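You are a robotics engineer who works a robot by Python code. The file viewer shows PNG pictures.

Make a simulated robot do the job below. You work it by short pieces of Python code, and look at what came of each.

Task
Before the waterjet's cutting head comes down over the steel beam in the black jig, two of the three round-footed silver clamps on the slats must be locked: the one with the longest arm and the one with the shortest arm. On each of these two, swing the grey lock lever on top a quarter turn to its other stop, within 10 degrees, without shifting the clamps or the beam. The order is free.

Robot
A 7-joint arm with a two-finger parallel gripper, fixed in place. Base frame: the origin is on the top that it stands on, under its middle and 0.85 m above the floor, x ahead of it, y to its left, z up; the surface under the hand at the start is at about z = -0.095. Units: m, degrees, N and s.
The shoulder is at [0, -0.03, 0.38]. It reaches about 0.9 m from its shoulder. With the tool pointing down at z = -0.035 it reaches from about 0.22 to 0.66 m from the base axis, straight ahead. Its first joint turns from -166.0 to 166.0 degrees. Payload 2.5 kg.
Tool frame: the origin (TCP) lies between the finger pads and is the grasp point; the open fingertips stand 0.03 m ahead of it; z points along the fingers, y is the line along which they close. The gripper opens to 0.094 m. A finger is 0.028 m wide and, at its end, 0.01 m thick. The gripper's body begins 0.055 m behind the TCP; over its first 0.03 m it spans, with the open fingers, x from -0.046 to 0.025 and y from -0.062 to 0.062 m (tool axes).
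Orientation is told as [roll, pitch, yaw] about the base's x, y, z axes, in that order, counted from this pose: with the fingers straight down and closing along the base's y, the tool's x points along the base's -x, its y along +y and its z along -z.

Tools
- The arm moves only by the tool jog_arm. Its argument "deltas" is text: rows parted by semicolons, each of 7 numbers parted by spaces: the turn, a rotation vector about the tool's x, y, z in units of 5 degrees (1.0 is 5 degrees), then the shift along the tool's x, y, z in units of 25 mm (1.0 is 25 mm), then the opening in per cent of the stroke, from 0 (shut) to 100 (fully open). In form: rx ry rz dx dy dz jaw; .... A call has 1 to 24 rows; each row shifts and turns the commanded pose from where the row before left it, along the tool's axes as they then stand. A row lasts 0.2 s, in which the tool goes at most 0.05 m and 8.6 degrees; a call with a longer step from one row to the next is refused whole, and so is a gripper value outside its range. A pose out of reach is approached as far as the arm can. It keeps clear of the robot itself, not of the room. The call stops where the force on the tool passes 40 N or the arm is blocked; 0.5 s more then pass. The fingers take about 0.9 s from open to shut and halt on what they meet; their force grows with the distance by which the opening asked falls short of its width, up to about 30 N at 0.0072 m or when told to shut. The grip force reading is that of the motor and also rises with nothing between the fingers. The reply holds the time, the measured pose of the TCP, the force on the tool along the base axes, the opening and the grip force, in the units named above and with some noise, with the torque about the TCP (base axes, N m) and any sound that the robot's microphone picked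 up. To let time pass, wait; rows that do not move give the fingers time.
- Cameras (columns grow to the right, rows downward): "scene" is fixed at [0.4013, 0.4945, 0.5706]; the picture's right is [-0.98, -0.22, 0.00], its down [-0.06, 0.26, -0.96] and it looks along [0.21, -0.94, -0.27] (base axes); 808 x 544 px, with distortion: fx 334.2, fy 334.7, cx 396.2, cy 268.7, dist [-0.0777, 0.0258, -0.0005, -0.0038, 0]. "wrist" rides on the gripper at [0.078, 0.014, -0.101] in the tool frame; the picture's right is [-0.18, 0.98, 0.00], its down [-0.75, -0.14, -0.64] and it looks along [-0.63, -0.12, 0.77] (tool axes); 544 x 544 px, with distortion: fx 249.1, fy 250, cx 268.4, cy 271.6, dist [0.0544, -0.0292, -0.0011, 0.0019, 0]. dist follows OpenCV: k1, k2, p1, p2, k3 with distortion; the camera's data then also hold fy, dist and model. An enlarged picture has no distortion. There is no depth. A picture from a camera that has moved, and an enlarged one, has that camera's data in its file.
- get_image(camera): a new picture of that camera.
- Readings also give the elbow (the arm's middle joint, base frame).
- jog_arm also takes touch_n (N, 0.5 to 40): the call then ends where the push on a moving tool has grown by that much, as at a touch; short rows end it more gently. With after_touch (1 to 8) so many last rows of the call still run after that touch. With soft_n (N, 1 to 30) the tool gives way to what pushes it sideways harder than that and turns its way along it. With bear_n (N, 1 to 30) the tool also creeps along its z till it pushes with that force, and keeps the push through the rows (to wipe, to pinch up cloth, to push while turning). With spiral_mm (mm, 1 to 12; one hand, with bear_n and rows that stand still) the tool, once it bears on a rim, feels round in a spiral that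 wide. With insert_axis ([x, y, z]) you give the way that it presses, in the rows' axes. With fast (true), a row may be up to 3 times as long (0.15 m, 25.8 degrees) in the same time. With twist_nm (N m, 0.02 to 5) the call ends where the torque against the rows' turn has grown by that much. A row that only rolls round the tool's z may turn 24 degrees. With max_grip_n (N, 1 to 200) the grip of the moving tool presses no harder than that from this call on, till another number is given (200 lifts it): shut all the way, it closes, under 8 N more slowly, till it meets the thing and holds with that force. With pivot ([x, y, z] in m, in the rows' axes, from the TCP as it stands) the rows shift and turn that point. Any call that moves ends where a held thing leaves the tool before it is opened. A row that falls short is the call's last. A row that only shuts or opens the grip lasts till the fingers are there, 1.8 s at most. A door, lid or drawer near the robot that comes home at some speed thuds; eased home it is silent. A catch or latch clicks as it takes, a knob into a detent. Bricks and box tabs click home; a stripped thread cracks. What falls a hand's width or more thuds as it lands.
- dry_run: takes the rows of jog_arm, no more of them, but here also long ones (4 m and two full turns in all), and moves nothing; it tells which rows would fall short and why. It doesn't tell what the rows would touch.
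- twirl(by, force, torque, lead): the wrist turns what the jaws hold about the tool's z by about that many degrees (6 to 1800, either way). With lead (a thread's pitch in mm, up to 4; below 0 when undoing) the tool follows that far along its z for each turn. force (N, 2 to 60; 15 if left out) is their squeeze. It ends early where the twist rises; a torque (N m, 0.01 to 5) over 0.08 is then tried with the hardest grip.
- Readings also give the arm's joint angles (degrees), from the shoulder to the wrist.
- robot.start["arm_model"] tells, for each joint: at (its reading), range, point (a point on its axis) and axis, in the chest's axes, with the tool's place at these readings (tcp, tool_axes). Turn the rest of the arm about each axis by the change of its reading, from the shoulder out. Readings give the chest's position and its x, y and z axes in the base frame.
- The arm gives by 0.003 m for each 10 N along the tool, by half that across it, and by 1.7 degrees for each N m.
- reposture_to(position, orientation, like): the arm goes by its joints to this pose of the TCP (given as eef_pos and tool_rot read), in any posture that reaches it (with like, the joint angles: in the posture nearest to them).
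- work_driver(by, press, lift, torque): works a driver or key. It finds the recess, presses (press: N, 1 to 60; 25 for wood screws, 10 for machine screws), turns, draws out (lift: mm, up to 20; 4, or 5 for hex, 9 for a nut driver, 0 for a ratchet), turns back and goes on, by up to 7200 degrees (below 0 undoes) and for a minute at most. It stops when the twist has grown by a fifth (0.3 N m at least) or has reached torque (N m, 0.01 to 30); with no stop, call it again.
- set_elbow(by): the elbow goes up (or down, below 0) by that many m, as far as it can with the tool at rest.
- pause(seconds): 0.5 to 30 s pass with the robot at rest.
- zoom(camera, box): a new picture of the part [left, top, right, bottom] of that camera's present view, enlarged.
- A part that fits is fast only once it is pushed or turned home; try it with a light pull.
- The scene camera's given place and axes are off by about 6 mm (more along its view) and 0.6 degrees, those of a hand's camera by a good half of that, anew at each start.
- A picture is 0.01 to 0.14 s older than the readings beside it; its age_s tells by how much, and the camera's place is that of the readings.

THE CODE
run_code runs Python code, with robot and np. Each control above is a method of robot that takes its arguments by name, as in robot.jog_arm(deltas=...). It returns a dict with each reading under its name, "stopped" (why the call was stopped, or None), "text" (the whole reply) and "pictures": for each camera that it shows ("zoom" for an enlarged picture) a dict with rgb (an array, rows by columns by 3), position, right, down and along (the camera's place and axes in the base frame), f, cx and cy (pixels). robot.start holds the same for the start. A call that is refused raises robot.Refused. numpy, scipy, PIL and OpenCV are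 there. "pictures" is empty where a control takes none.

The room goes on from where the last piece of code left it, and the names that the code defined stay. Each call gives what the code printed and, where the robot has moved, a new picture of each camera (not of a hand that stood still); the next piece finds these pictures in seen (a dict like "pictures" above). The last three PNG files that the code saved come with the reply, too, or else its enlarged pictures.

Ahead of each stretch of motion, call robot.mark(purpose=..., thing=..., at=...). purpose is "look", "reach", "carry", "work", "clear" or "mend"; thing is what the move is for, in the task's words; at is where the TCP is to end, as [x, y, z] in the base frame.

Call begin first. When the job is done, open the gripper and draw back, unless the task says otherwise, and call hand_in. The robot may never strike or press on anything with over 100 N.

Request:
begin()

```text
The code runs in /workdir/runs/start0.
clock: 0.0
eef_pos: [0.1401, -0.3772, 0.2594]
tool_rot: [0.0, 0.0, 0.1]
contact_force: [-0.3, 0.0, -0.2]
torque: [0.01, 0.04, 0.01]
width: 0.0939
finger_force: 0.0
joint angles: [67.5, 20.0, -0.7, 125.6, 0.4, 34.4, -68.5]
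elbow: [0.0617, -0.1784, 0.7093]
chest position: [0.0001, -0.0002, 0.3806]
chest axes: [[1.0, 0.0002, 0.0], [-0.0002, 1.0, 0.0], [0.0, 0.0, 1.0]]
at 0 s; pictures: scene, wrist
```

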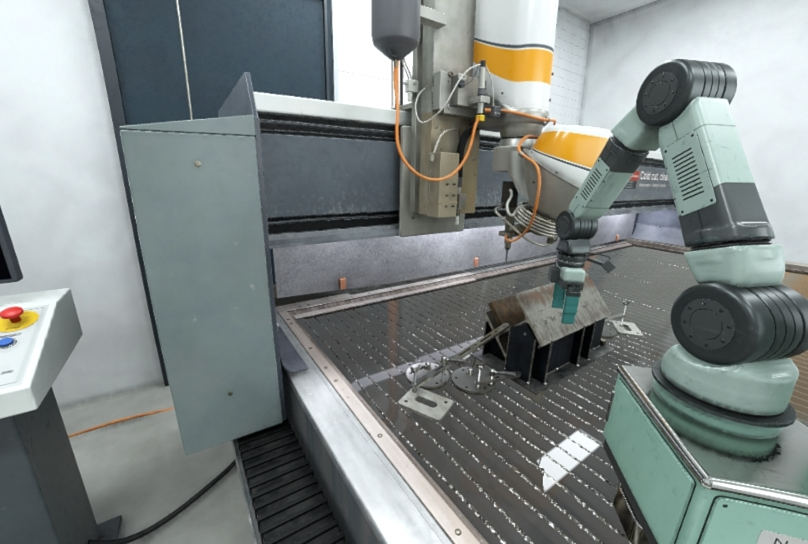

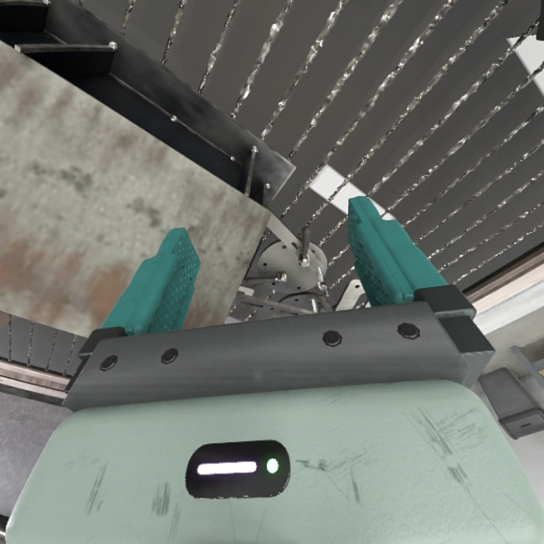

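```python
from PIL import Image
print({k:v for k,v in robot.start.items() if k not in('pictures','text')})
for k,p in robot.start['pictures'].items(): print(k,{a:b for a,b in p.items() if a!='rgb'})
r1=robot.zoom(camera='scene',box=[385,305,535,435])
r2=robot.zoom(camera='scene',box=[570,270,670,360])
r3=robot.zoom(camera='wrist',box=[220,190,380,340])
for i,r in enumerate([r1,r2,r3]):
    p=r['pictures']['zoom'];print({a:b for a,b in p.items() if a!='rgb'},p['rgb'].shape)
    Image.fromarray(p['rgb']).save(f'z{i}.png')
```

```text
{'stopped': None, 'clock': 0.0, 'eef_pos': [0.1401, -0.3772, 0.2594], 'tool_rot': [0.0, 0.0, 0.1], 'contact_force': [-0.3, 0.0, -0.2], 'torque': [0.01, 0.04, 0.01], 'width': 0.0939, 'finger_force': 0.0, 'joint angles': [67.5, 20.0, -0.7, 125.6, 0.4, 34.4, -68.5], 'elbow': [0.0617, -0.1784, 0.7093], 'chest position': [0.0001, -0.0002, 0.3806], 'chest axes': [[1.0, 0.0002, 0.0], [-0.0002, 1.0, 0.0], [0.0, 0.0, 1.0]], 'arm_model': {'at': [67.5, 19.98, -0.7, 125.62, 0.42, 34.4, -68.53], 'range': [[-164.0, 164.0], [-84.0, 118.0], [-147.0, 147.0], [2.0, 147.0], [-164.0, 164.0], [-115.0, 115.0], [-172.0, 172.0]], 'point': [[0.0, -0.03, -0.11], [0.0, -0.03, 0.0], [0.0143, -0.0646, 0.1031], [0.0608, -0.178, 0.331], [0.0938, -0.2611, 0.2664], [0.1394, -0.377, 0.0844], [0.1394, -0.377, 0.0144]], 'axis': [[0.0, 0.0, -1.0], [0.9239, 0.3826, 0.0], [0.1308, -0.3158, 0.9398], [0.9282, 0.372, -0.0042], [0.2069, -0.5257, -0.8251], [0.9305, 0.3663, 0.0], [0.0, 0.0001, -1.0]], 'slides': [False, False, False, False, False, False, False], 'tcp': [0.1394, -0.377, -0.1206], 'tool_axes': [[-1.0, -0.0002, 0.0], [-0.0002, 1.0, 0.0001], [0.0, 0.0001, -1.0]]}}
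scene {'position': array([0.4013, 0.4945, 0.5706]), 'right': array([-0.9754, -0.2205,  0.    ]), 'down': array([-0.0586,  0.259 , -0.9641]), 'along': array([ 0.2126, -0.9404, -0.2656]), 'f': 334.2, 'cx': 396.2, 'cy': 268.7, 'fy': 334.7, 'dist': array([-0.0777,  0.0258, -0.0005, -0.0038,  0.    ]), 'model': 'radial', 'age_s': 0.023}
wrist {'position': array([ 0.0625, -0.3618,  0.3597]), 'right': array([ 1.844e-01,  9.829e-01, -3.000e-04]), 'down': array([ 0.7537, -0.1412,  0.642 ]), 'along': array([ 0.6309, -0.1186, -0.7667]), 'f': 249.1, 'cx': 268.4, 'cy': 271.6, 'fy': 250.0, 'dist': array([ 0.0544, -0.0292, -0.0011,  0.0019,  0.    ]), 'model': 'radial', 'age_s': 0.036}
{'position': array([0.4013, 0.4945, 0.5706]), 'right': array([-0.9754, -0.2205,  0.    ]), 'down': array([-0.0586,  0.259 , -0.9641]), 'along': array([ 0.2126, -0.9404, -0.2656]), 'f': 1342.7, 'cx': 136.7, 'cy': -145.8, 'age_s': 0.023} (545, 808, 3)
{'position': array([0.4013, 0.4945, 0.5706]), 'right': array([-0.9754, -0.2205,  0.    ]), 'down': array([-0.0586,  0.259 , -0.9641]), 'along': array([ 0.2126, -0.9404, -0.2656]), 'f': 1916.4, 'cx': -941.0, 'cy': -8.2, 'age_s': 0.023} (545, 808, 3)
{'position': array([ 0.0625, -0.3618,  0.3597]), 'right': array([ 1.844e-01,  9.829e-01, -3.000e-04]), 'down': array([ 0.7537, -0.1412,  0.642 ]), 'along': array([ 0.6309, -0.1186, -0.7667]), 'f': 854.5, 'cx': 165.7, 'cy': 293.9, 'age_s': 0.036} (544, 544, 3)
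at 0 s; pictures: z0.png, z1.png, z2.png
```

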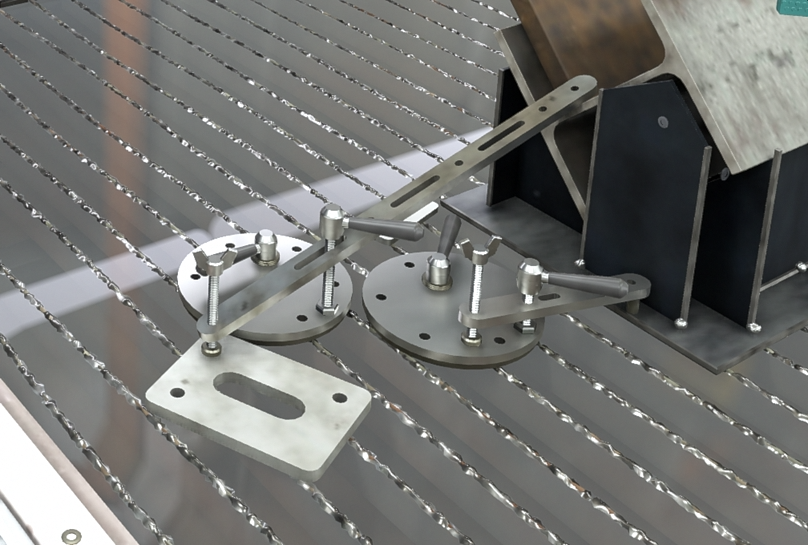

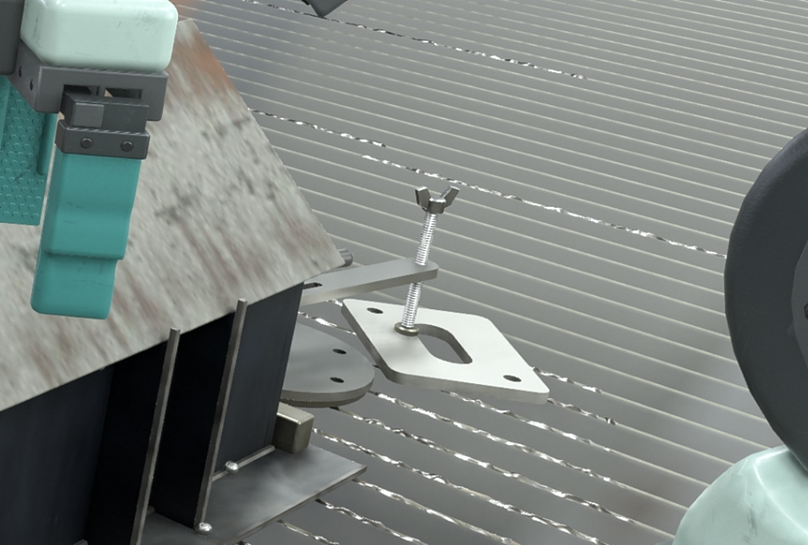

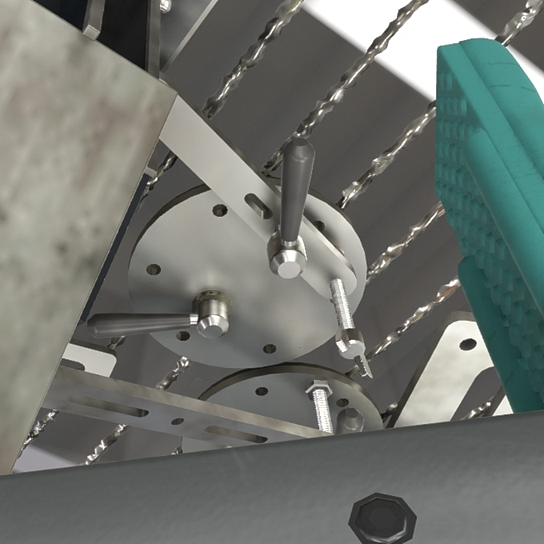

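```python
import cv2
from scipy.spatial.transform import Rotation as Rot
def ray(p,u,v):
    f=p['f'];fy=p.get('fy',f)
    if 'dist' in p:
        K=np.array([[f,0,p['cx']],[0,fy,p['cy']],[0,0,1]])
        x,y=cv2.undistortPoints(np.array([[[u,v]]],float),K,np.array(p['dist']))[0,0]
    else: x,y=(u-p['cx'])/f,(v-p['cy'])/fy
    d=np.array(p['right'])*x+np.array(p['down'])*y+np.array(p['along'])
    return np.array(p['position']),d/np.linalg.norm(d)
def atz(p,u,v,z):
    o,d=ray(p,u,v);return o+d*(z-o[2])/d[2]
def tri(*obs):
    A=np.zeros((3,3));b=np.zeros(3);rs=[ray(*o) for o in obs]
    for o,d in rs:
        M=np.eye(3)-np.outer(d,d);A+=M;b+=M@o
    X=np.linalg.solve(A,b)
    return X.round(4),[round(float(np.linalg.norm(np.cross(X-o,d))),4) for o,d in rs]
def proj(p,X):
    d=np.array(X)-p['position'];c=np.array([d@p['right'],d@p['down'],d@p['along']])
    f=p['f'];fy=p.get('fy',f)
    K=np.array([[f,0,p['cx']],[0,fy,p['cy']],[0,0,1]])
    return cv2.projectPoints(c[None],np.zeros(3),np.zeros(3),K,np.array(p.get('dist',np.zeros(5)),float))[0][0,0]
def Z(cam,box,name):
    p=robot.zoom(camera=cam,box=box)['pictures']['zoom'];Image.fromarray(p['rgb']).save(name+'.png');return p
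s0=r1['pictures']['zoom'];s1=r2['pictures']['zoom'];w0=r3['pictures']['zoom']
S=robot.start['pictures']['scene'];W=robot.start['pictures']['wrist']
print('hub top',tri((s0,531,262),(w0,290,268)))
print('lever end',tri((s0,626,288),(w0,299,142)))
print('low hub',tri((s0,438,257),(w0,212,329)))
print('wing',tri((s0,480,254),(w0,352,349)))
print('post B foot',tri((s0,328,309),(w0,319,388)))
sa=Z('scene',[455,345,530,400],'z0')
sb=Z('scene',[400,340,475,400],'z1')
sc=Z('scene',[470,180,660,340],'z2')
```

```text
hub top (array([ 0.3137, -0.3527,  0.0559]), [0.005, 0.005])
lever end (array([ 0.2522, -0.3429,  0.0512]), [0.0053, 0.0053])
low hub (array([ 0.3743, -0.3967,  0.0237]), [0.0055, 0.0055])
wing (array([ 0.3506, -0.3286,  0.0733]), [0.0031, 0.0031])
post B foot (array([ 0.4492, -0.3421,  0.0056]), [0.005, 0.005])
at 0 s; pictures: z0.png, z1.png, z2.png
```

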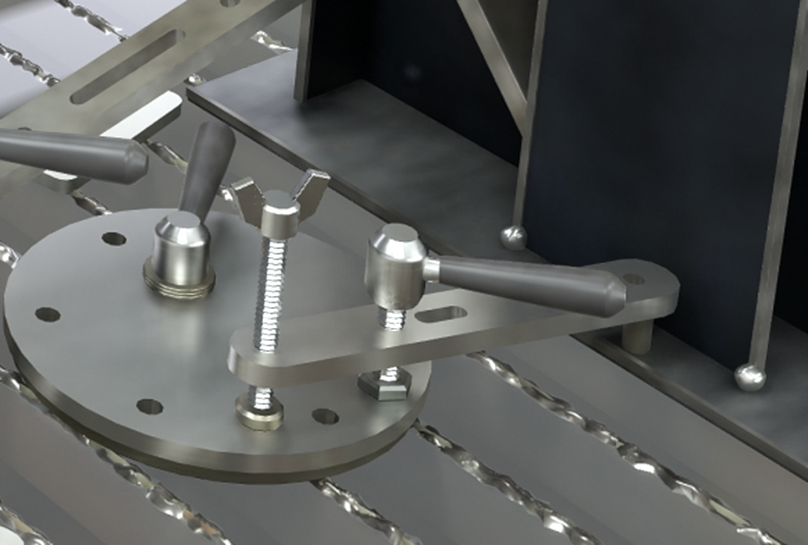

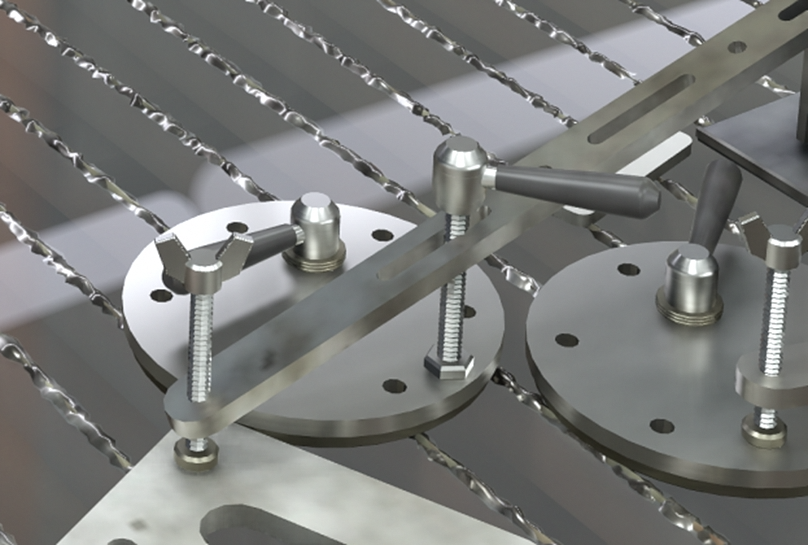

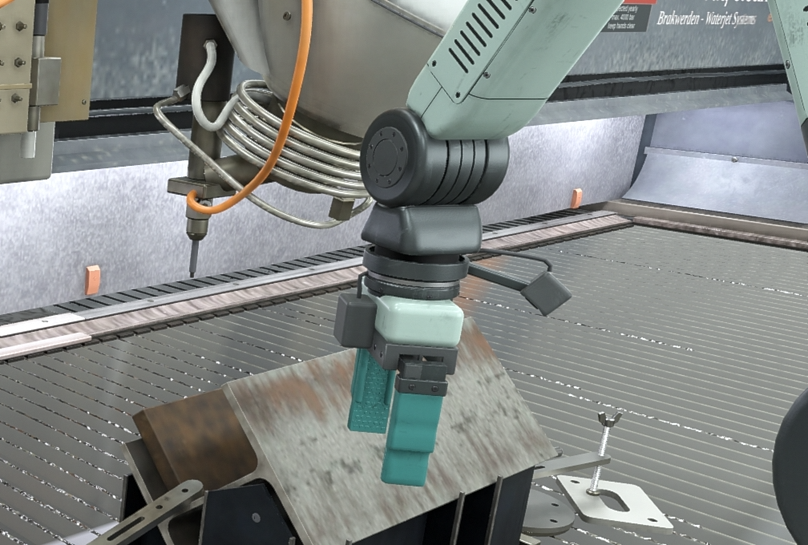

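```python
for z in (0.0,):
  print('A postfoot',tri((sa,386,385),(w0,290,268)))
  print('A disc left/right',atz(s0,362,303,z),atz(s0,546,318,z))
  print('B disc left/right',atz(s0,178,275,z),atz(s0,353,290,z))
  print('B wing foot',atz(s0,211,352,z))
  print('C wing foot',atz(s1,406,331,z))
  print('C disc right',atz(s1,374,370,z),atz(s1,300,401,z),atz(s1,297,321,z))
  print('jig corners',atz(s1,366,466,z),atz(s0,717,368,z),atz(s0,441,198,z))
print('jig corner',tri((s0,717,368),(W,296,166)))
print('beam corner',tri((s0,728,176),(w0,177,94)))
print('A arm rear',tri((sa,240,360),(w0,347,285)))
print('holes',tri((sa,114,239),(w0,153,269)),tri((sa,48,314),(w0,183,335)),tri((sa,48,314),(w0,269,348)),tri((sa,150,407),(w0,269,348)),tri((sa,114,239),(w0,183,335)))
# B arm in vertical plane through wing foot and post
a=atz(s0,211,352,0.0);b=atz(s0,328,312,0.0);print(a,b)
def onplane(p,u,v,a,b):
    o,d=ray(p,u,v);n=np.cross(b-a,[0,0,1]);return o+d*((a-o)@n)/(d@n)
t=onplane(s0,592,80,a,b);r=onplane(s0,202,328,a,b);print(t,r,np.linalg.norm(t-r))
print('B hub',onplane(s0,331,207,a,b),'B wing',onplane(s0,214,255,a,b))
a=atz(sa,259,420,0.0);b=atz(sa,385,392,0.0);print(a,b)
t=onplane(sa,670,272,a,b);r=onplane(sa,235,352,a,b);print(t,r,np.linalg.norm(t-r))
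print('A hub',onplane(sa,397,233,a,b),'A wing',onplane(sa,280,180,a,b))
for z in (.1,.2,.3,.35):print('nozzle',atz(sc,192,275,z))
wa=Z('wrist',[0,0,272,272],'z0')
wb=Z('wrist',[0,250,200,450],'z1')
sd=Z('scene',[585,300,635,345],'z2')
```

```text
A postfoot (array([ 0.325 , -0.3456,  0.0215]), [0.0092, 0.0092])
A disc left/right [ 0.4297832  -0.37018389  0.        ] [ 0.3012377  -0.38067068  0.        ]
B disc left/right [ 0.56635779 -0.37586341  0.        ] [ 0.43725091 -0.38515114  0.        ]
B wing foot [ 0.52667764 -0.28998745  0.        ]
C wing foot [-0.2309287  -0.87828348  0.        ]
C disc right [-0.18482424 -0.80799386  0.        ] [-0.12099875 -0.74953313  0.        ] [-0.16448879 -0.87949209  0.        ]
jig corners [-0.12739094 -0.6674967   0.        ] [ 0.19322914 -0.34773299  0.        ] [ 0.37517575 -0.53439391  0.        ]
jig corner (array([ 0.1868, -0.3476, -0.0034]), [0.0066, 0.0066])
beam corner (array([ 0.1881, -0.3834,  0.1198]), [0.0059, 0.0059])
A arm rear (array([ 0.3564, -0.3243,  0.0249]), [0.0061, 0.0061])
holes (array([ 0.3827, -0.4349, -0.0224]), [0.0216, 0.0216]) (array([ 0.4162, -0.418 , -0.0257]), [0.0018, 0.0018]) (array([ 0.413 , -0.3683,  0.0036]), [0.0053, 0.0053]) (array([ 0.3935, -0.3599, -0.001 ]), [0.0138, 0.0138]) (array([ 0.3945, -0.4156,  0.0028]), [0.0053, 0.0053])
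[ 0.52667764 -0.28998745  0.        ] [ 0.45281    -0.35375424  0.        ]
[ 0.26859549 -0.5127788   0.12716815] [ 0.53232093 -0.28511584  0.02124893] 0.3641433873801721
B hub [ 0.4538281  -0.35287536  0.08431995] B wing [ 0.52587794 -0.2906778   0.07446399]
[ 0.35342629 -0.34047643  0.        ] [ 0.31653477 -0.36273757  0.        ]
[ 0.23122708 -0.41421405  0.02036781] [ 0.36190904 -0.33535776  0.02505697] 0.15270257985799982
A hub [ 0.31714337 -0.36237032  0.05389624] A wing [ 0.35265398 -0.34094246  0.07943182]
nozzle [ 0.18616527 -1.49083653  0.1       ]
nozzle [ 0.23188026 -1.06896307  0.2       ]
nozzle [ 0.27759525 -0.6470896   0.3       ]
nozzle [ 0.30045274 -0.43615287  0.35      ]
at 0 s; pictures: z0.png, z1.png, z2.png
```

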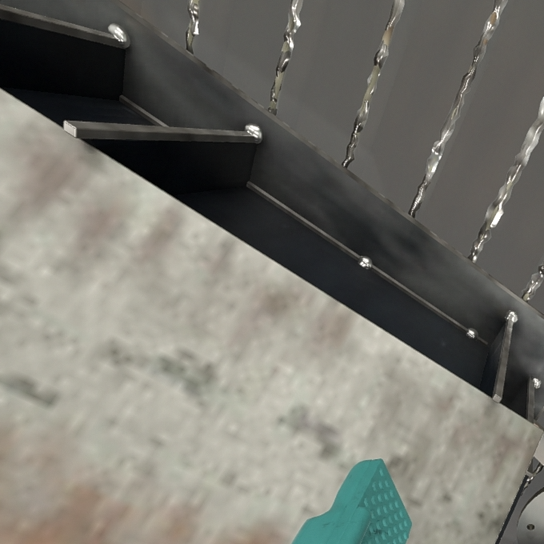

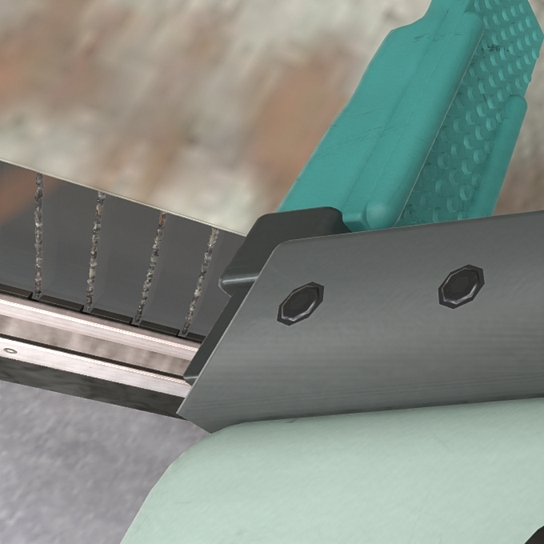

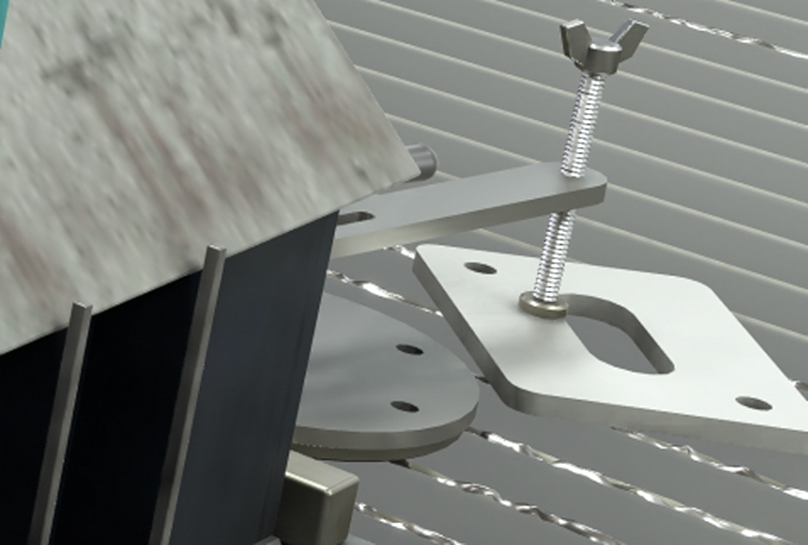

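```python
f=atz(sd,544,308,0.0);print('C foot',f)
def onvert(p,u,v,xy):
    o,d=ray(p,u,v);t=((np.array(xy[:2])-o[:2])@d[:2])/(d[:2]@d[:2]);return o+d*t
h=onvert(sd,574,176,f);print('C arm at screw',h,'wing',onvert(sd,603,48,f))
for dz in(-.01,0,.01,.02):
    s=atz(sd,362,215,h[2]+dz);d=s-h;print(dz,s,np.degrees(np.arctan2(d[1],d[0])),np.linalg.norm(d))
pts=np.array([atz(sd,*q,0.0)[:2] for q in[(325,294),(400,322),(455,360),(478,395),(455,420),(390,431),(300,426)]])
A=np.c_[2*pts,np.ones(len(pts))];c=np.linalg.lstsq(A,(pts**2).sum(1),rcond=None)[0];print('C disc',c[:2],np.sqrt(c[2]+c[:2]@c[:2]))
# beam ridge
o,d1=ray(W,270,210);_,d2=ray(W,226,320);n=np.cross(d1,d2);o2,d=ray(sc,224,382);print('ridge',o2+d*((o-o2)@n)/(d@n))
print('beam far low corner',atz(sd,421,174,0.12))
print(robot.dry_run(deltas='0 0 1.8 -4.9 1.3 4.2 30')['text'])
se=Z('scene',[470,275,560,390],'z0')
```

```text
C foot [-0.23143069 -0.87881944  0.        ]
C arm at screw [-0.23219207 -0.87846814  0.0489596 ] wing [-0.23289325 -0.87814371  0.0954752 ]
-0.01 [-0.1600938  -0.85231872  0.0389596 ] 19.935268269639117 0.07734308367956333
0 [-0.14953415 -0.82698546  0.0489596 ] 31.91631182934889 0.09737966292644515
0.01 [-0.13897449 -0.80165219  0.0589596 ] 39.4902298806068 0.12120316033381191
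0.02 [-0.12841484 -0.77631893  0.0689596 ] 44.54703936732091 0.1469835860318111
C disc [-0.1244379  -0.82550338] 0.06202810446288659
ridge [ 0.2630484  -0.45882964  0.24955743]
beam far low corner [-0.10288136 -0.68324938  0.12      ]
every row is in reach
at 0 s; pictures: scene, wrist, z0.png
```

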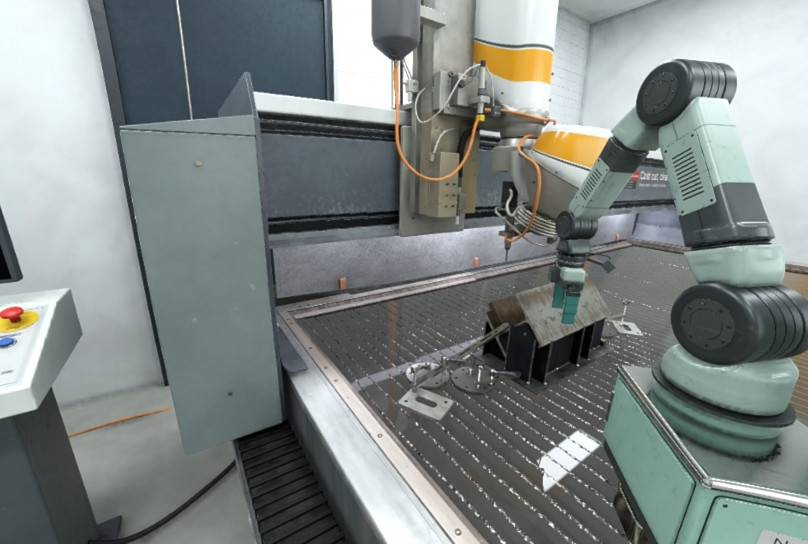

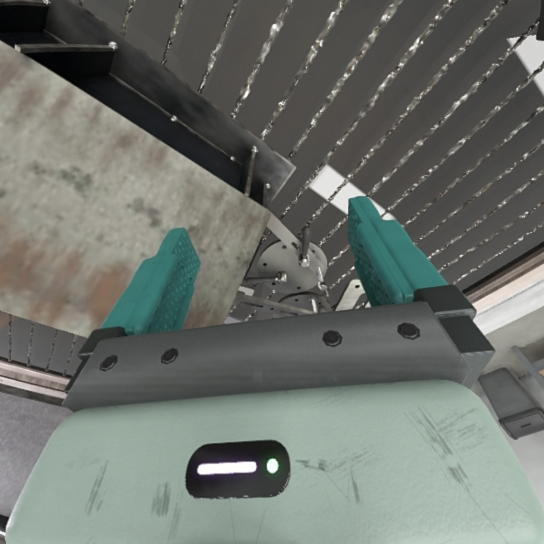

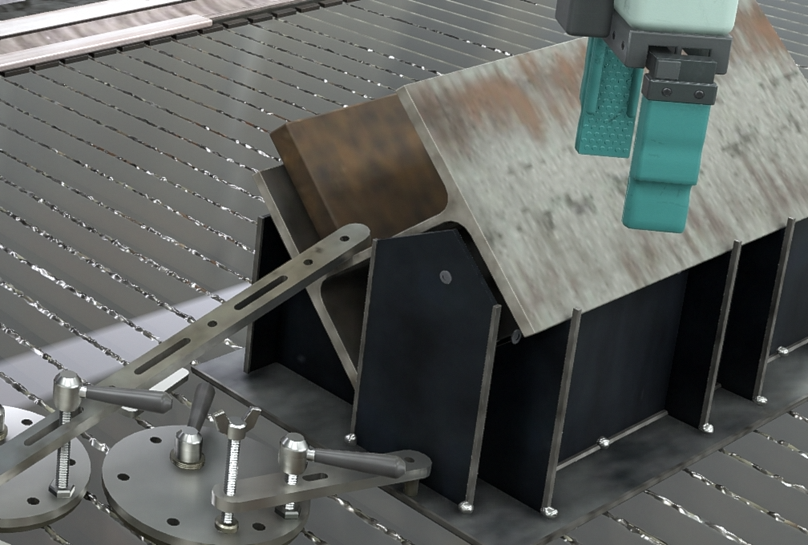

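```python
n=np.array([.714,.7,0])
b1=tri((se,549,512),(wa,512,317));b2=tri((se,466,508),(wa,537,383));print(b1,b2)
for nm,bot,top in[('right',(466,512),(497,307)),('left',(351,441),(375,240)),('gusset',(549,516),(577,310))]:
    b=atz(se,*bot,0.0);t=onvert(se,*top,b);print(nm,b,t,b@n)
a=atz(se,466,512,0);b=atz(se,351,441,0);print('peak',onplane(se,457,230,a,b))
print('lever A end (scene only)',atz(sa,622,294,0.048),atz(sa,622,294,0.048)@n)
print('lever B end (scene only)',atz(sb,657,197,0.078))
# the gripper's shape seen by the wrist camera, tool frame
R0=np.diag([-1.,1,-1])
def Rof(rpy): return Rot.from_euler('xyz',rpy,degrees=True).as_matrix()@R0
Rs=Rof(robot.start['tool_rot']);Ps=np.array(robot.start['eef_pos'])
for nm,uv,zt in[('Ltip a',(168,231),.03),('Ltip b',(187,229),.03),('Ltip c',(200,264),.03),('Rtip a',(349,198),.03),('Rtip b',(367,196),.03),('Rtip c',(348,238),.03),('rail L',(97,343),-.055),('rail R',(432,301),-.055)]:
    print(nm,(Rs.T@(atz(W,*uv,Ps[2]-zt)-Ps)).round(4))
sf=Z('scene',[535,235,625,330],'z0')
wc=Z('wrist',[225,130,345,250],'z1')
```

```text
(array([ 0.1545, -0.3992, -0.0019]), [0.0059, 0.0059]) (array([ 0.2049, -0.3901, -0.0007]), [0.0053, 0.0053])
right [ 0.20965781 -0.38974825  0.        ] [ 0.20671349 -0.38909985  0.13965236] -0.12312809442098785
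left [ 0.27154492 -0.4554592   0.        ] [ 0.26917004 -0.45512877  0.14564602] -0.12493837085660542
gusset [ 0.16079023 -0.39665312  0.        ] [ 0.16124287 -0.39677504  0.13904271] -0.16285295885659498
peak [ 0.2294852  -0.41080072  0.17680253]
lever A end (scene only) [ 0.25475648 -0.35381376  0.048     ] -0.06577350393310422
lever B end (scene only) [ 0.39102505 -0.34512778  0.078     ]
Ltip a [ 0.0124 -0.0579  0.03  ]
Ltip b [ 0.0117 -0.0462  0.03  ]
Ltip c [-0.0148 -0.0482  0.03  ]
Rtip a [0.0132 0.0478 0.03  ]
Rtip b [0.0125 0.0572 0.03  ]
Rtip c [-0.0125  0.0477  0.03  ]
rail L [ 0.0222 -0.0483 -0.055 ]
rail R [ 0.0228  0.048  -0.055 ]
at 0 s; pictures: z0.png, z1.png
```

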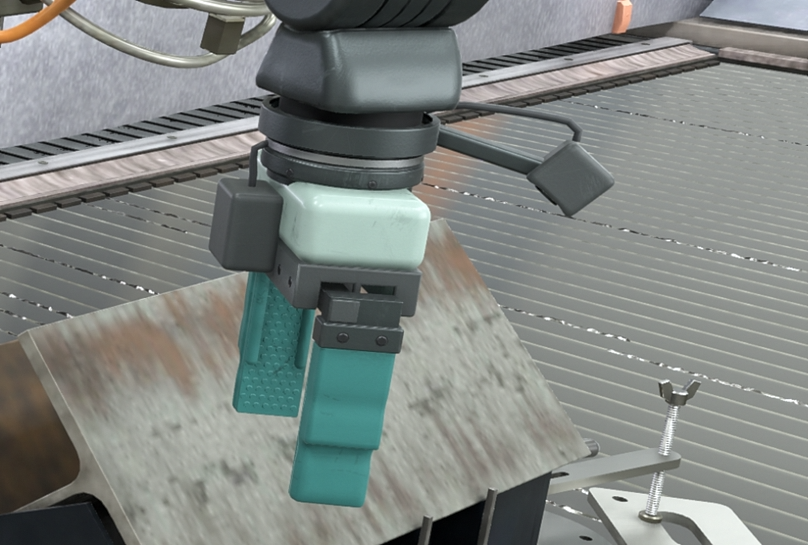

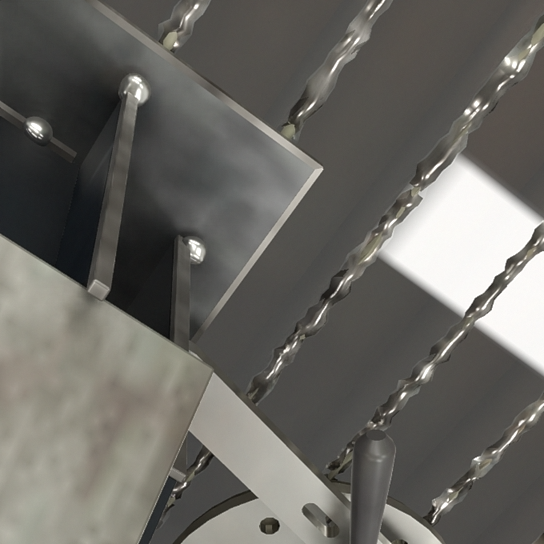

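```python
from scipy.spatial.transform import Slerp
last=dict(robot.start)
def pose(): return np.array(last['eef_pos']),Rof(last['tool_rot'])
def rows(wps,start=None):
    P,R=start or pose();out=[]
    for p,r,j in wps:
        rv=Rot.from_matrix(R.T@r).as_rotvec(degrees=True)/5;d=R.T@(p-P)/.025
        out.append(' '.join(f'{x:.4f}' for x in [*rv,*d])+f' {j:.1f}');P,R=p,r
    return '; '.join(out)
def curve(ctrl,R1,j0,j1,N):
    P,R=pose();c=[P]+[np.array(x,float) for x in ctrl];sl=Slerp([0,1],Rot.from_matrix([R,R1]));w=[]
    for i in range(1,N+1):
        s=i/N;t=.35*s+.65*(3*s*s-2*s**3);t=min(t,1);q=list(c)
        while len(q)>1:q=[a+(b-a)*t for a,b in zip(q,q[1:])]
        w.append((q[0],sl(t).as_matrix(),j0+(j1-j0)*min(1,s*1.3)))
    return w
def go(wps,start=None,**k):
    global last
    last=robot.jog_arm(deltas=rows(wps,start),**k);print(last['text']);return last
RA=Rof([-10,0,-9])
T=[0.270,-0.325,0.138]
w=curve([[.255,-.305,.259],T],RA,100,32,10)
print(robot.dry_run(deltas=rows(w))['text'])
robot.mark(purpose='reach',thing='lock lever of the clamp with the shortest arm',at=T)
go(w)
W1=robot.get_image(camera='wrist')['pictures']['wrist']
w1=Z('wrist',[170,120,370,320],'z0')
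s2=Z('scene',[455,280,595,400],'z1')
```

```text
every row is in reach
clock: 2.5
eef_pos: [0.2694, -0.324, 0.1377]
tool_rot: [-9.8, -0.1, -8.9]
contact_force: [0.9, -0.6, 0.3]
torque: [-0.01, 0.0, 0.02]
width: 0.0303
finger_force: 0.0
joint angles: [34.0, 39.1, -11.3, 126.2, -5.9, 9.7, -27.9]
elbow: [0.2127, -0.1821, 0.642]
joints allow a turn about the tool's z of: [270.0, -210.0]
chest position: [0.0001, -0.0002, 0.3806]
chest axes: [[1.0, 0.0, 0.0], [0.0, 1.0, 0.0], [0.0, 0.0, 1.0]]
at 2 s; pictures: scene, wrist, z0.png, z1.png
```

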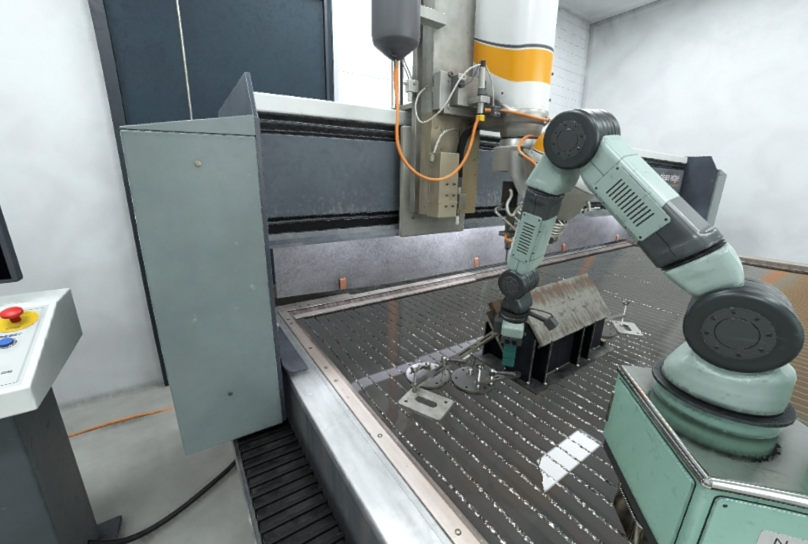

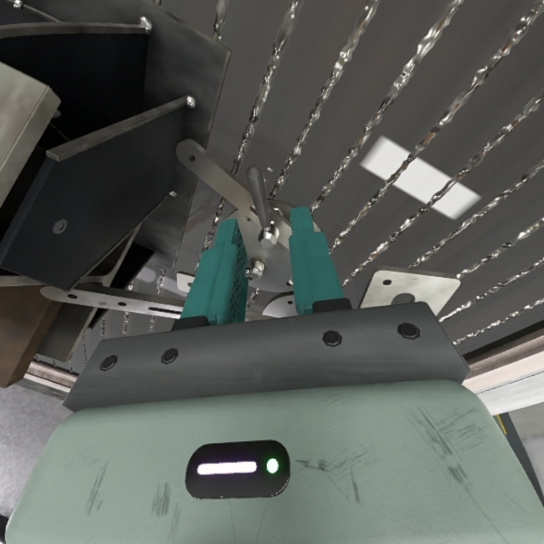

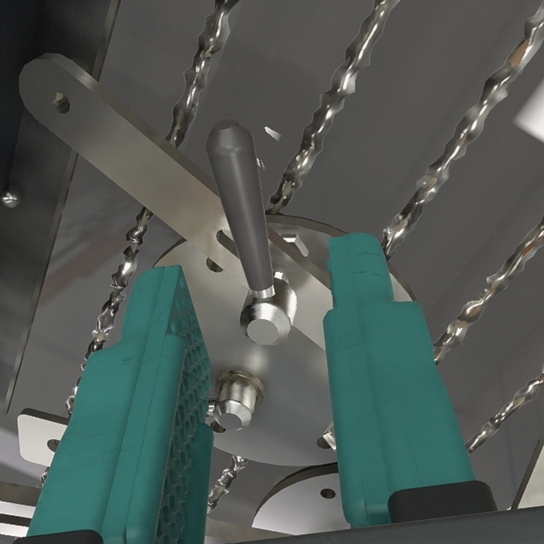

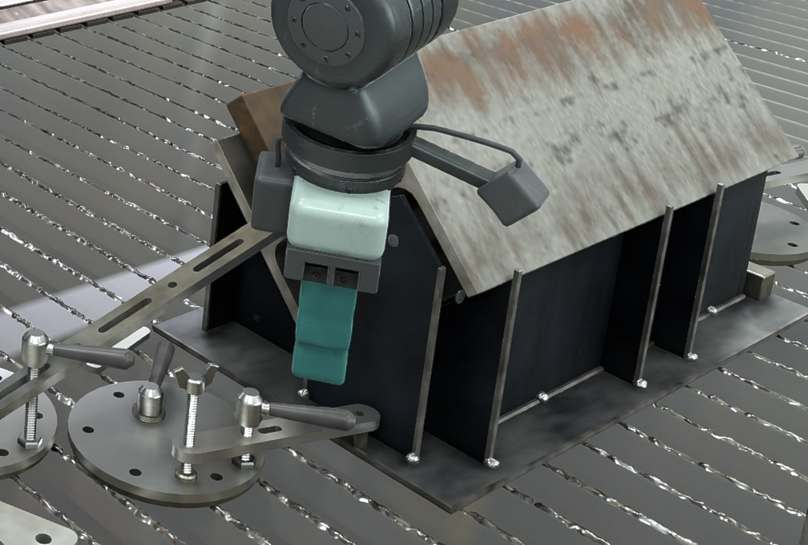

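```python
from scipy.optimize import least_squares
M={'hub':[(w0,290,269),(w1,262,332),(sa,398,233)],
'tip':[(wc,376,436),(w1,226,124),(sa,622,294)],
'neck':[(w0,290,240),(w1,262,291),(sa,439,270)],
'low':[(w0,212,329),(w1,230,421),(sa,183,219)],
'ball2':[(wc,194,249),(W1,191,102),(sa,750,377)],
'ball1':[(wc,135,89),(W1,145,24),(se,549,512)],
'ball3':[(w1,10,199),(sa,513,237)],
'corner':[(wc,322,168),(W1,231,51),(s0,717,368)],
'armhole':[(w1,61,103),(sa,633,279)]}
for k,o in M.items():
    if len(o)==3:print(k,tri(*o[:2]))
def corr(p,x):
    if np.linalg.norm(p['position']-S['position'])>1e-6:return p
    r=Rot.from_rotvec(x[:3]).as_matrix();q=dict(p);q['position']=p['position']+x[3:6]
    for a in('right','down','along'):q[a]=r@p[a]
    return q
def BA(M):
    X0=np.array([tri(*o)[0] for o in M.values()])
    def res(x):
        X=x[6:].reshape(-1,3);r=[x[:3]/.01,x[3:6]/.006]
        for Xi,o in zip(X,M.values()):
            for p,u,v in o:
                oo,d=ray(corr(p,x),u,v);r.append(np.cross(Xi-oo,d)/.001)
        return np.concatenate(r)
    s=least_squares(res,np.r_[np.zeros(6),X0.ravel()]);return s.x[:6]
xc=BA(M);print(xc)
def tric(*o):return tri(*[(corr(p,xc),u,v) for p,u,v in o])
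for k,o in M.items():print(k,tric(*o))
print('wing',tric((sa,280,200),(w0,352,349)),tric((sa,320,173),(w0,366,376)))
P,R=pose()
for q in([.0125,.0255,.03],[-.0125,.0255,.03]):print(proj(corr(s2,xc),P+R@q))
for q in([.0125,.057,.03],[-.0125,.057,.03]):print(proj(corr(sf,xc),Ps+Rs@q))
print('B tip',tric((s0,596,82),(W1,41,290)))
```

```text
hub (array([ 0.304 , -0.3513,  0.0628]), [0.001, 0.001])
tip (array([ 0.2442, -0.341 ,  0.0563]), [0.0003, 0.0003])
neck (array([ 0.2948, -0.3496,  0.0539]), [0.001, 0.001])
low (array([ 0.3637, -0.3938,  0.0299]), [0.0014, 0.0014])
ball2 (array([ 0.1971, -0.3886,  0.0051]), [0.0006, 0.0006])
ball1 (array([ 0.1472, -0.3964,  0.0058]), [0.0003, 0.0003])
corner (array([ 0.1806, -0.3454,  0.0013]), [0.0002, 0.0002])
[ 1.32709012e-04  9.90790258e-03 -5.28373040e-03 -2.85871926e-03
  1.40369406e-05  3.75909892e-04]
hub (array([ 0.3052, -0.3516,  0.0612]), [0.0011, 0.001, 0.0002])
tip (array([ 0.2442, -0.341 ,  0.0568]), [0.0005, 0.0002, 0.0004])
neck (array([ 0.2944, -0.3493,  0.0534]), [0.0003, 0.0017, 0.0014])
low (array([ 0.364 , -0.394 ,  0.0303]), [0.0019, 0.0009, 0.0011])
ball2 (array([ 0.197 , -0.3886,  0.0054]), [0.0006, 0.0006, 0.0001])
ball1 (array([ 0.1473, -0.3966,  0.0048]), [0.0004, 0.0005, 0.0003])
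ball3 (array([ 0.2596, -0.4502,  0.0058]), [0.0004, 0.0004])
corner (array([ 0.1805, -0.3453,  0.0028]), [0.0004, 0.0004, 0.0003])
armhole (array([ 0.2313, -0.3991,  0.027 ]), [0.0001, 0.0001])
wing (array([ 0.3404, -0.3287,  0.0804]), [0.0006, 0.0006]) (array([ 0.3341, -0.3238,  0.0977]), [0.0044, 0.0044])
[341.88856996 383.84716022]
[297.08507716 374.86860811]
[357.05591587 504.06814752]
[295.06947519 498.32742743]
B tip (array([ 0.2572, -0.4833,  0.1416]), [0.0014, 0.0014])
at 2 s; pictures: none, as the robot has not moved
```

```python
HA=np.array([.3045,-.3512,.0555]);aA=170.5;rr=.053
def onlever(H,a,R,r=rr,back=.017):
    G=H+r*np.array([np.cos(np.radians(a)),np.sin(np.radians(a)),0]);return G-back*R[:,2]
RA=Rof([-10,0,aA-180]);T=onlever(HA,aA,RA);print(T)
w=curve([T-.04*RA[:,2],T-.025*RA[:,2],T],RA,32,32,7)
w[-1]=(w[-1][0],w[-1][1],19);w.append(w[-1])
robot.mark(purpose='reach',thing='lock lever of the clamp with the shortest arm',at=T.tolist())
go(w)
w2=Z('wrist',[190,180,350,340],'z0')
s3=Z('scene',[455,330,545,400],'z1')
```

```text
[ 0.25271409 -0.33954094  0.07224173]
clock: 4.3
eef_pos: [0.2536, -0.3395, 0.0728]
tool_rot: [-10.2, 0.3, -9.6]
contact_force: [0.9, 0.2, -0.2]
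torque: [0.01, -0.01, -0.01]
width: 0.0178
finger_force: 0.1
joint angles: [37.1, 49.7, -11.0, 123.8, -6.1, 1.4, -28.1]
elbow: [0.2373, -0.2197, 0.5884]
joints allow a turn about the tool's z of: [290.0, -220.0]
chest position: [0.0001, -0.0002, 0.3806]
chest axes: [[1.0, 0.0, 0.0], [0.0, 1.0, 0.0], [0.0, 0.0, 1.0]]
at 4 s; pictures: scene, wrist, z0.png, z1.png
```

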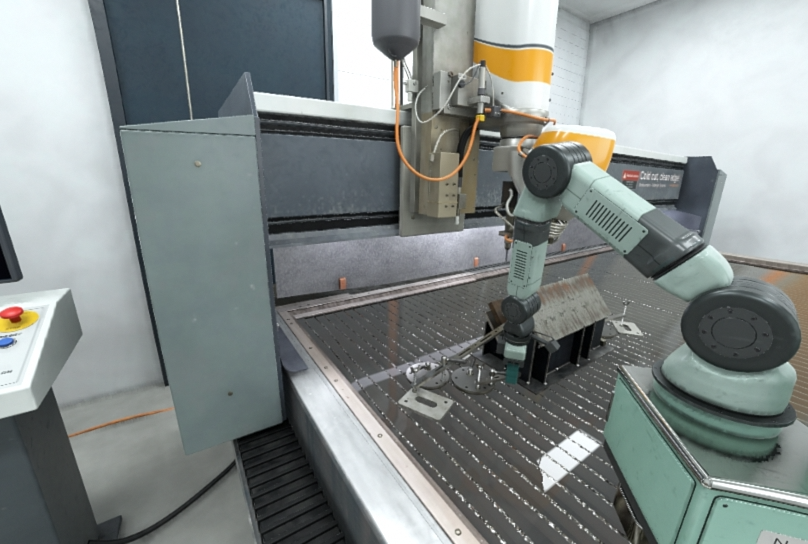

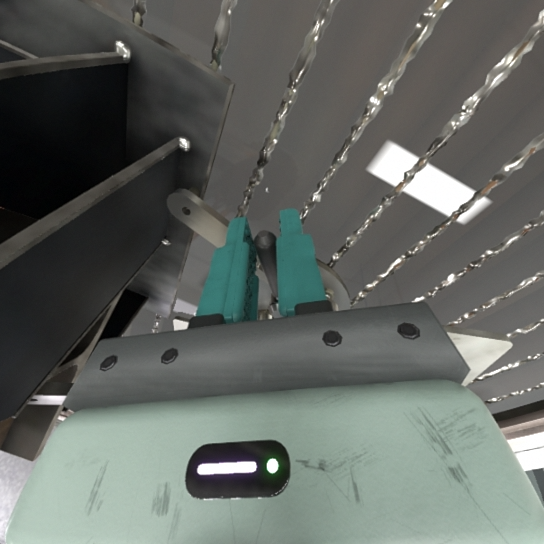

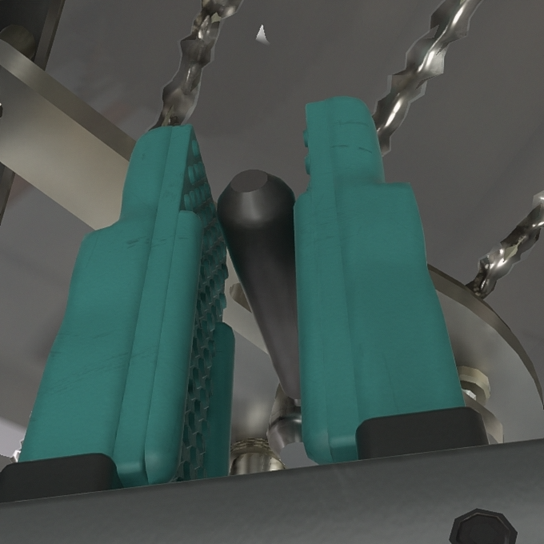

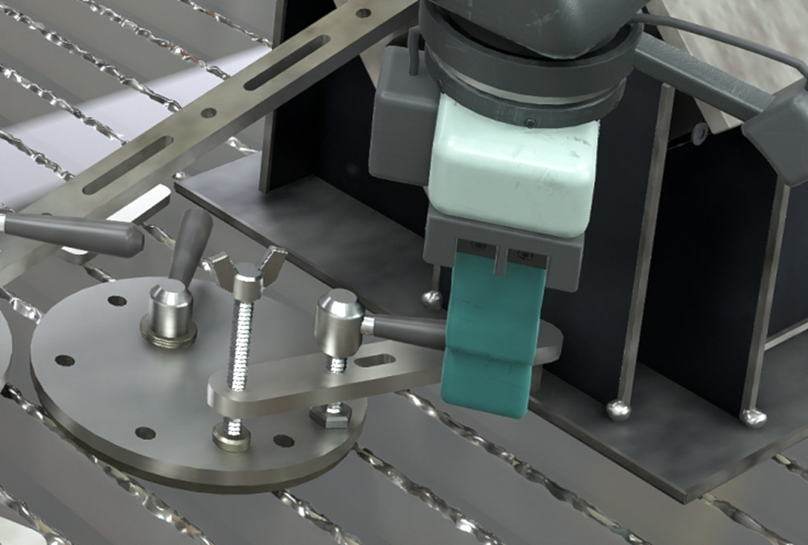

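```python
def arcA(th,j=19):
    R=Rof([-10*max(0,1-th/70),0,aA-180-th]);return (onlever(HA,aA-th,R),R,j)
robot.mark(purpose='work',thing='lock lever of the clamp with the shortest arm',at=arcA(93)[0].tolist())
go([arcA(t) for t in[1.5,3,4.5,6,7.5,9.5,12,15,18]],start=arcA(0)[:2],touch_n=8)
w3=Z('wrist',[190,180,350,340],'z0')
s4=Z('scene',[455,330,545,400],'z1')
```

```text
clock: 6.5
eef_pos: [0.2589, -0.3266, 0.0718]
tool_rot: [-7.8, 0.2, -27.9]
contact_force: [-0.4, 0.7, 1.3]
torque: [0.02, -0.02, -0.01]
width: 0.0178
finger_force: 0.1
joint angles: [36.0, 49.8, -10.4, 122.5, 3.3, 6.5, -18.1]
elbow: [0.2395, -0.2155, 0.5868]
joints allow a turn about the tool's z of: [260.0, -230.0]
chest position: [0.0001, -0.0002, 0.3806]
chest axes: [[1.0, 0.0, 0.0], [0.0, 1.0, 0.0], [0.0, 0.0, 1.0]]
at 6 s; pictures: scene, wrist, z0.png, z1.png
```

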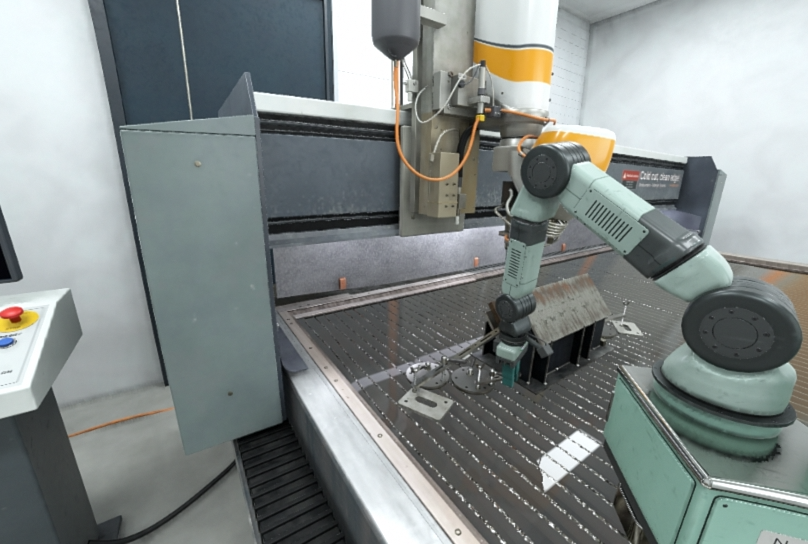

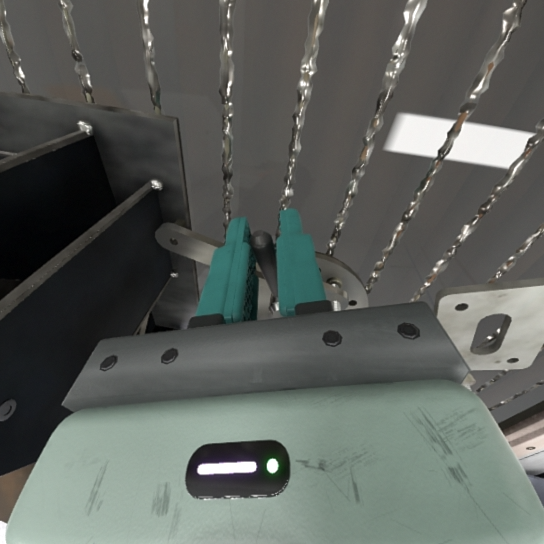

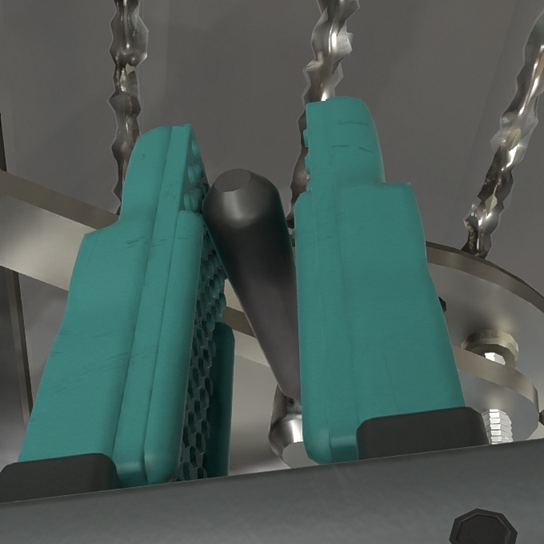

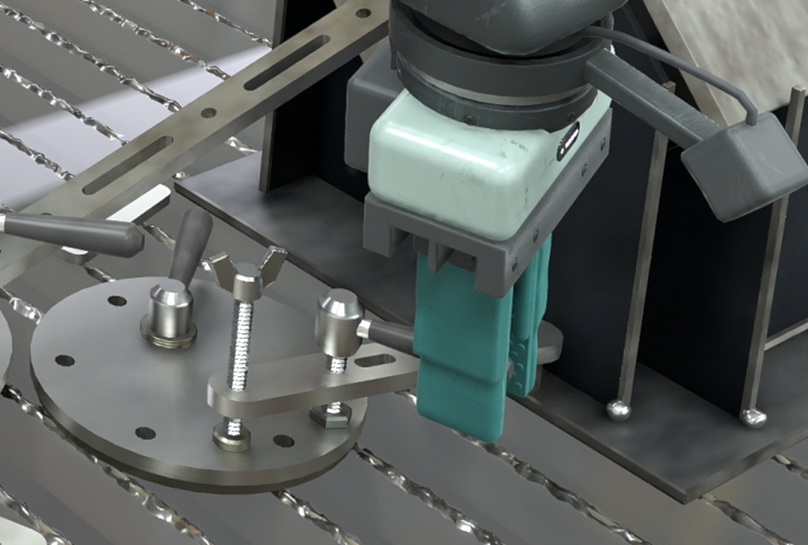

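```python
st=arcA(18)[:2]
def arcA(th,j=19):
    R=Rof([-10*max(0,1-th/70),0,aA-180-th]);return (onlever(HA,aA-th,R,r=rr+.004*np.clip((th-18)/55,0,1)),R,j)
go([arcA(t) for t in[22,27,32,37,42,47,52,57,62,67,72,77,81,84.5,87,89,90.5,91.7,92.7,93.6,94.4,95.1]],start=st,touch_n=4)
w4=Z('wrist',[190,180,350,340],'z0')
s5=Z('scene',[455,330,545,400],'z1')
```

```text
clock: 11.2
eef_pos: [0.3147, -0.2968, 0.0722]
tool_rot: [-0.7, -0.2, -103.0]
contact_force: [-2.4, 0.1, 0.8]
torque: [0.01, 0.04, 0.01]
width: 0.018
finger_force: 0.8
joint angles: [28.1, 51.4, -14.4, 116.6, 39.4, 17.1, 27.6]
elbow: [0.2664, -0.1813, 0.5811]
joints allow a turn about the tool's z of: [170.0, -300.0]
chest position: [0.0001, -0.0002, 0.3806]
chest axes: [[1.0, 0.0, 0.0], [0.0, 1.0, 0.0], [0.0, 0.0, 1.0]]
stopped in row 21: the force on the tool changed by as much as was asked; the commanded pose now lies on the row's line, as far along as the tool got
at 11 s; pictures: scene, wrist, z0.png, z1.png
```

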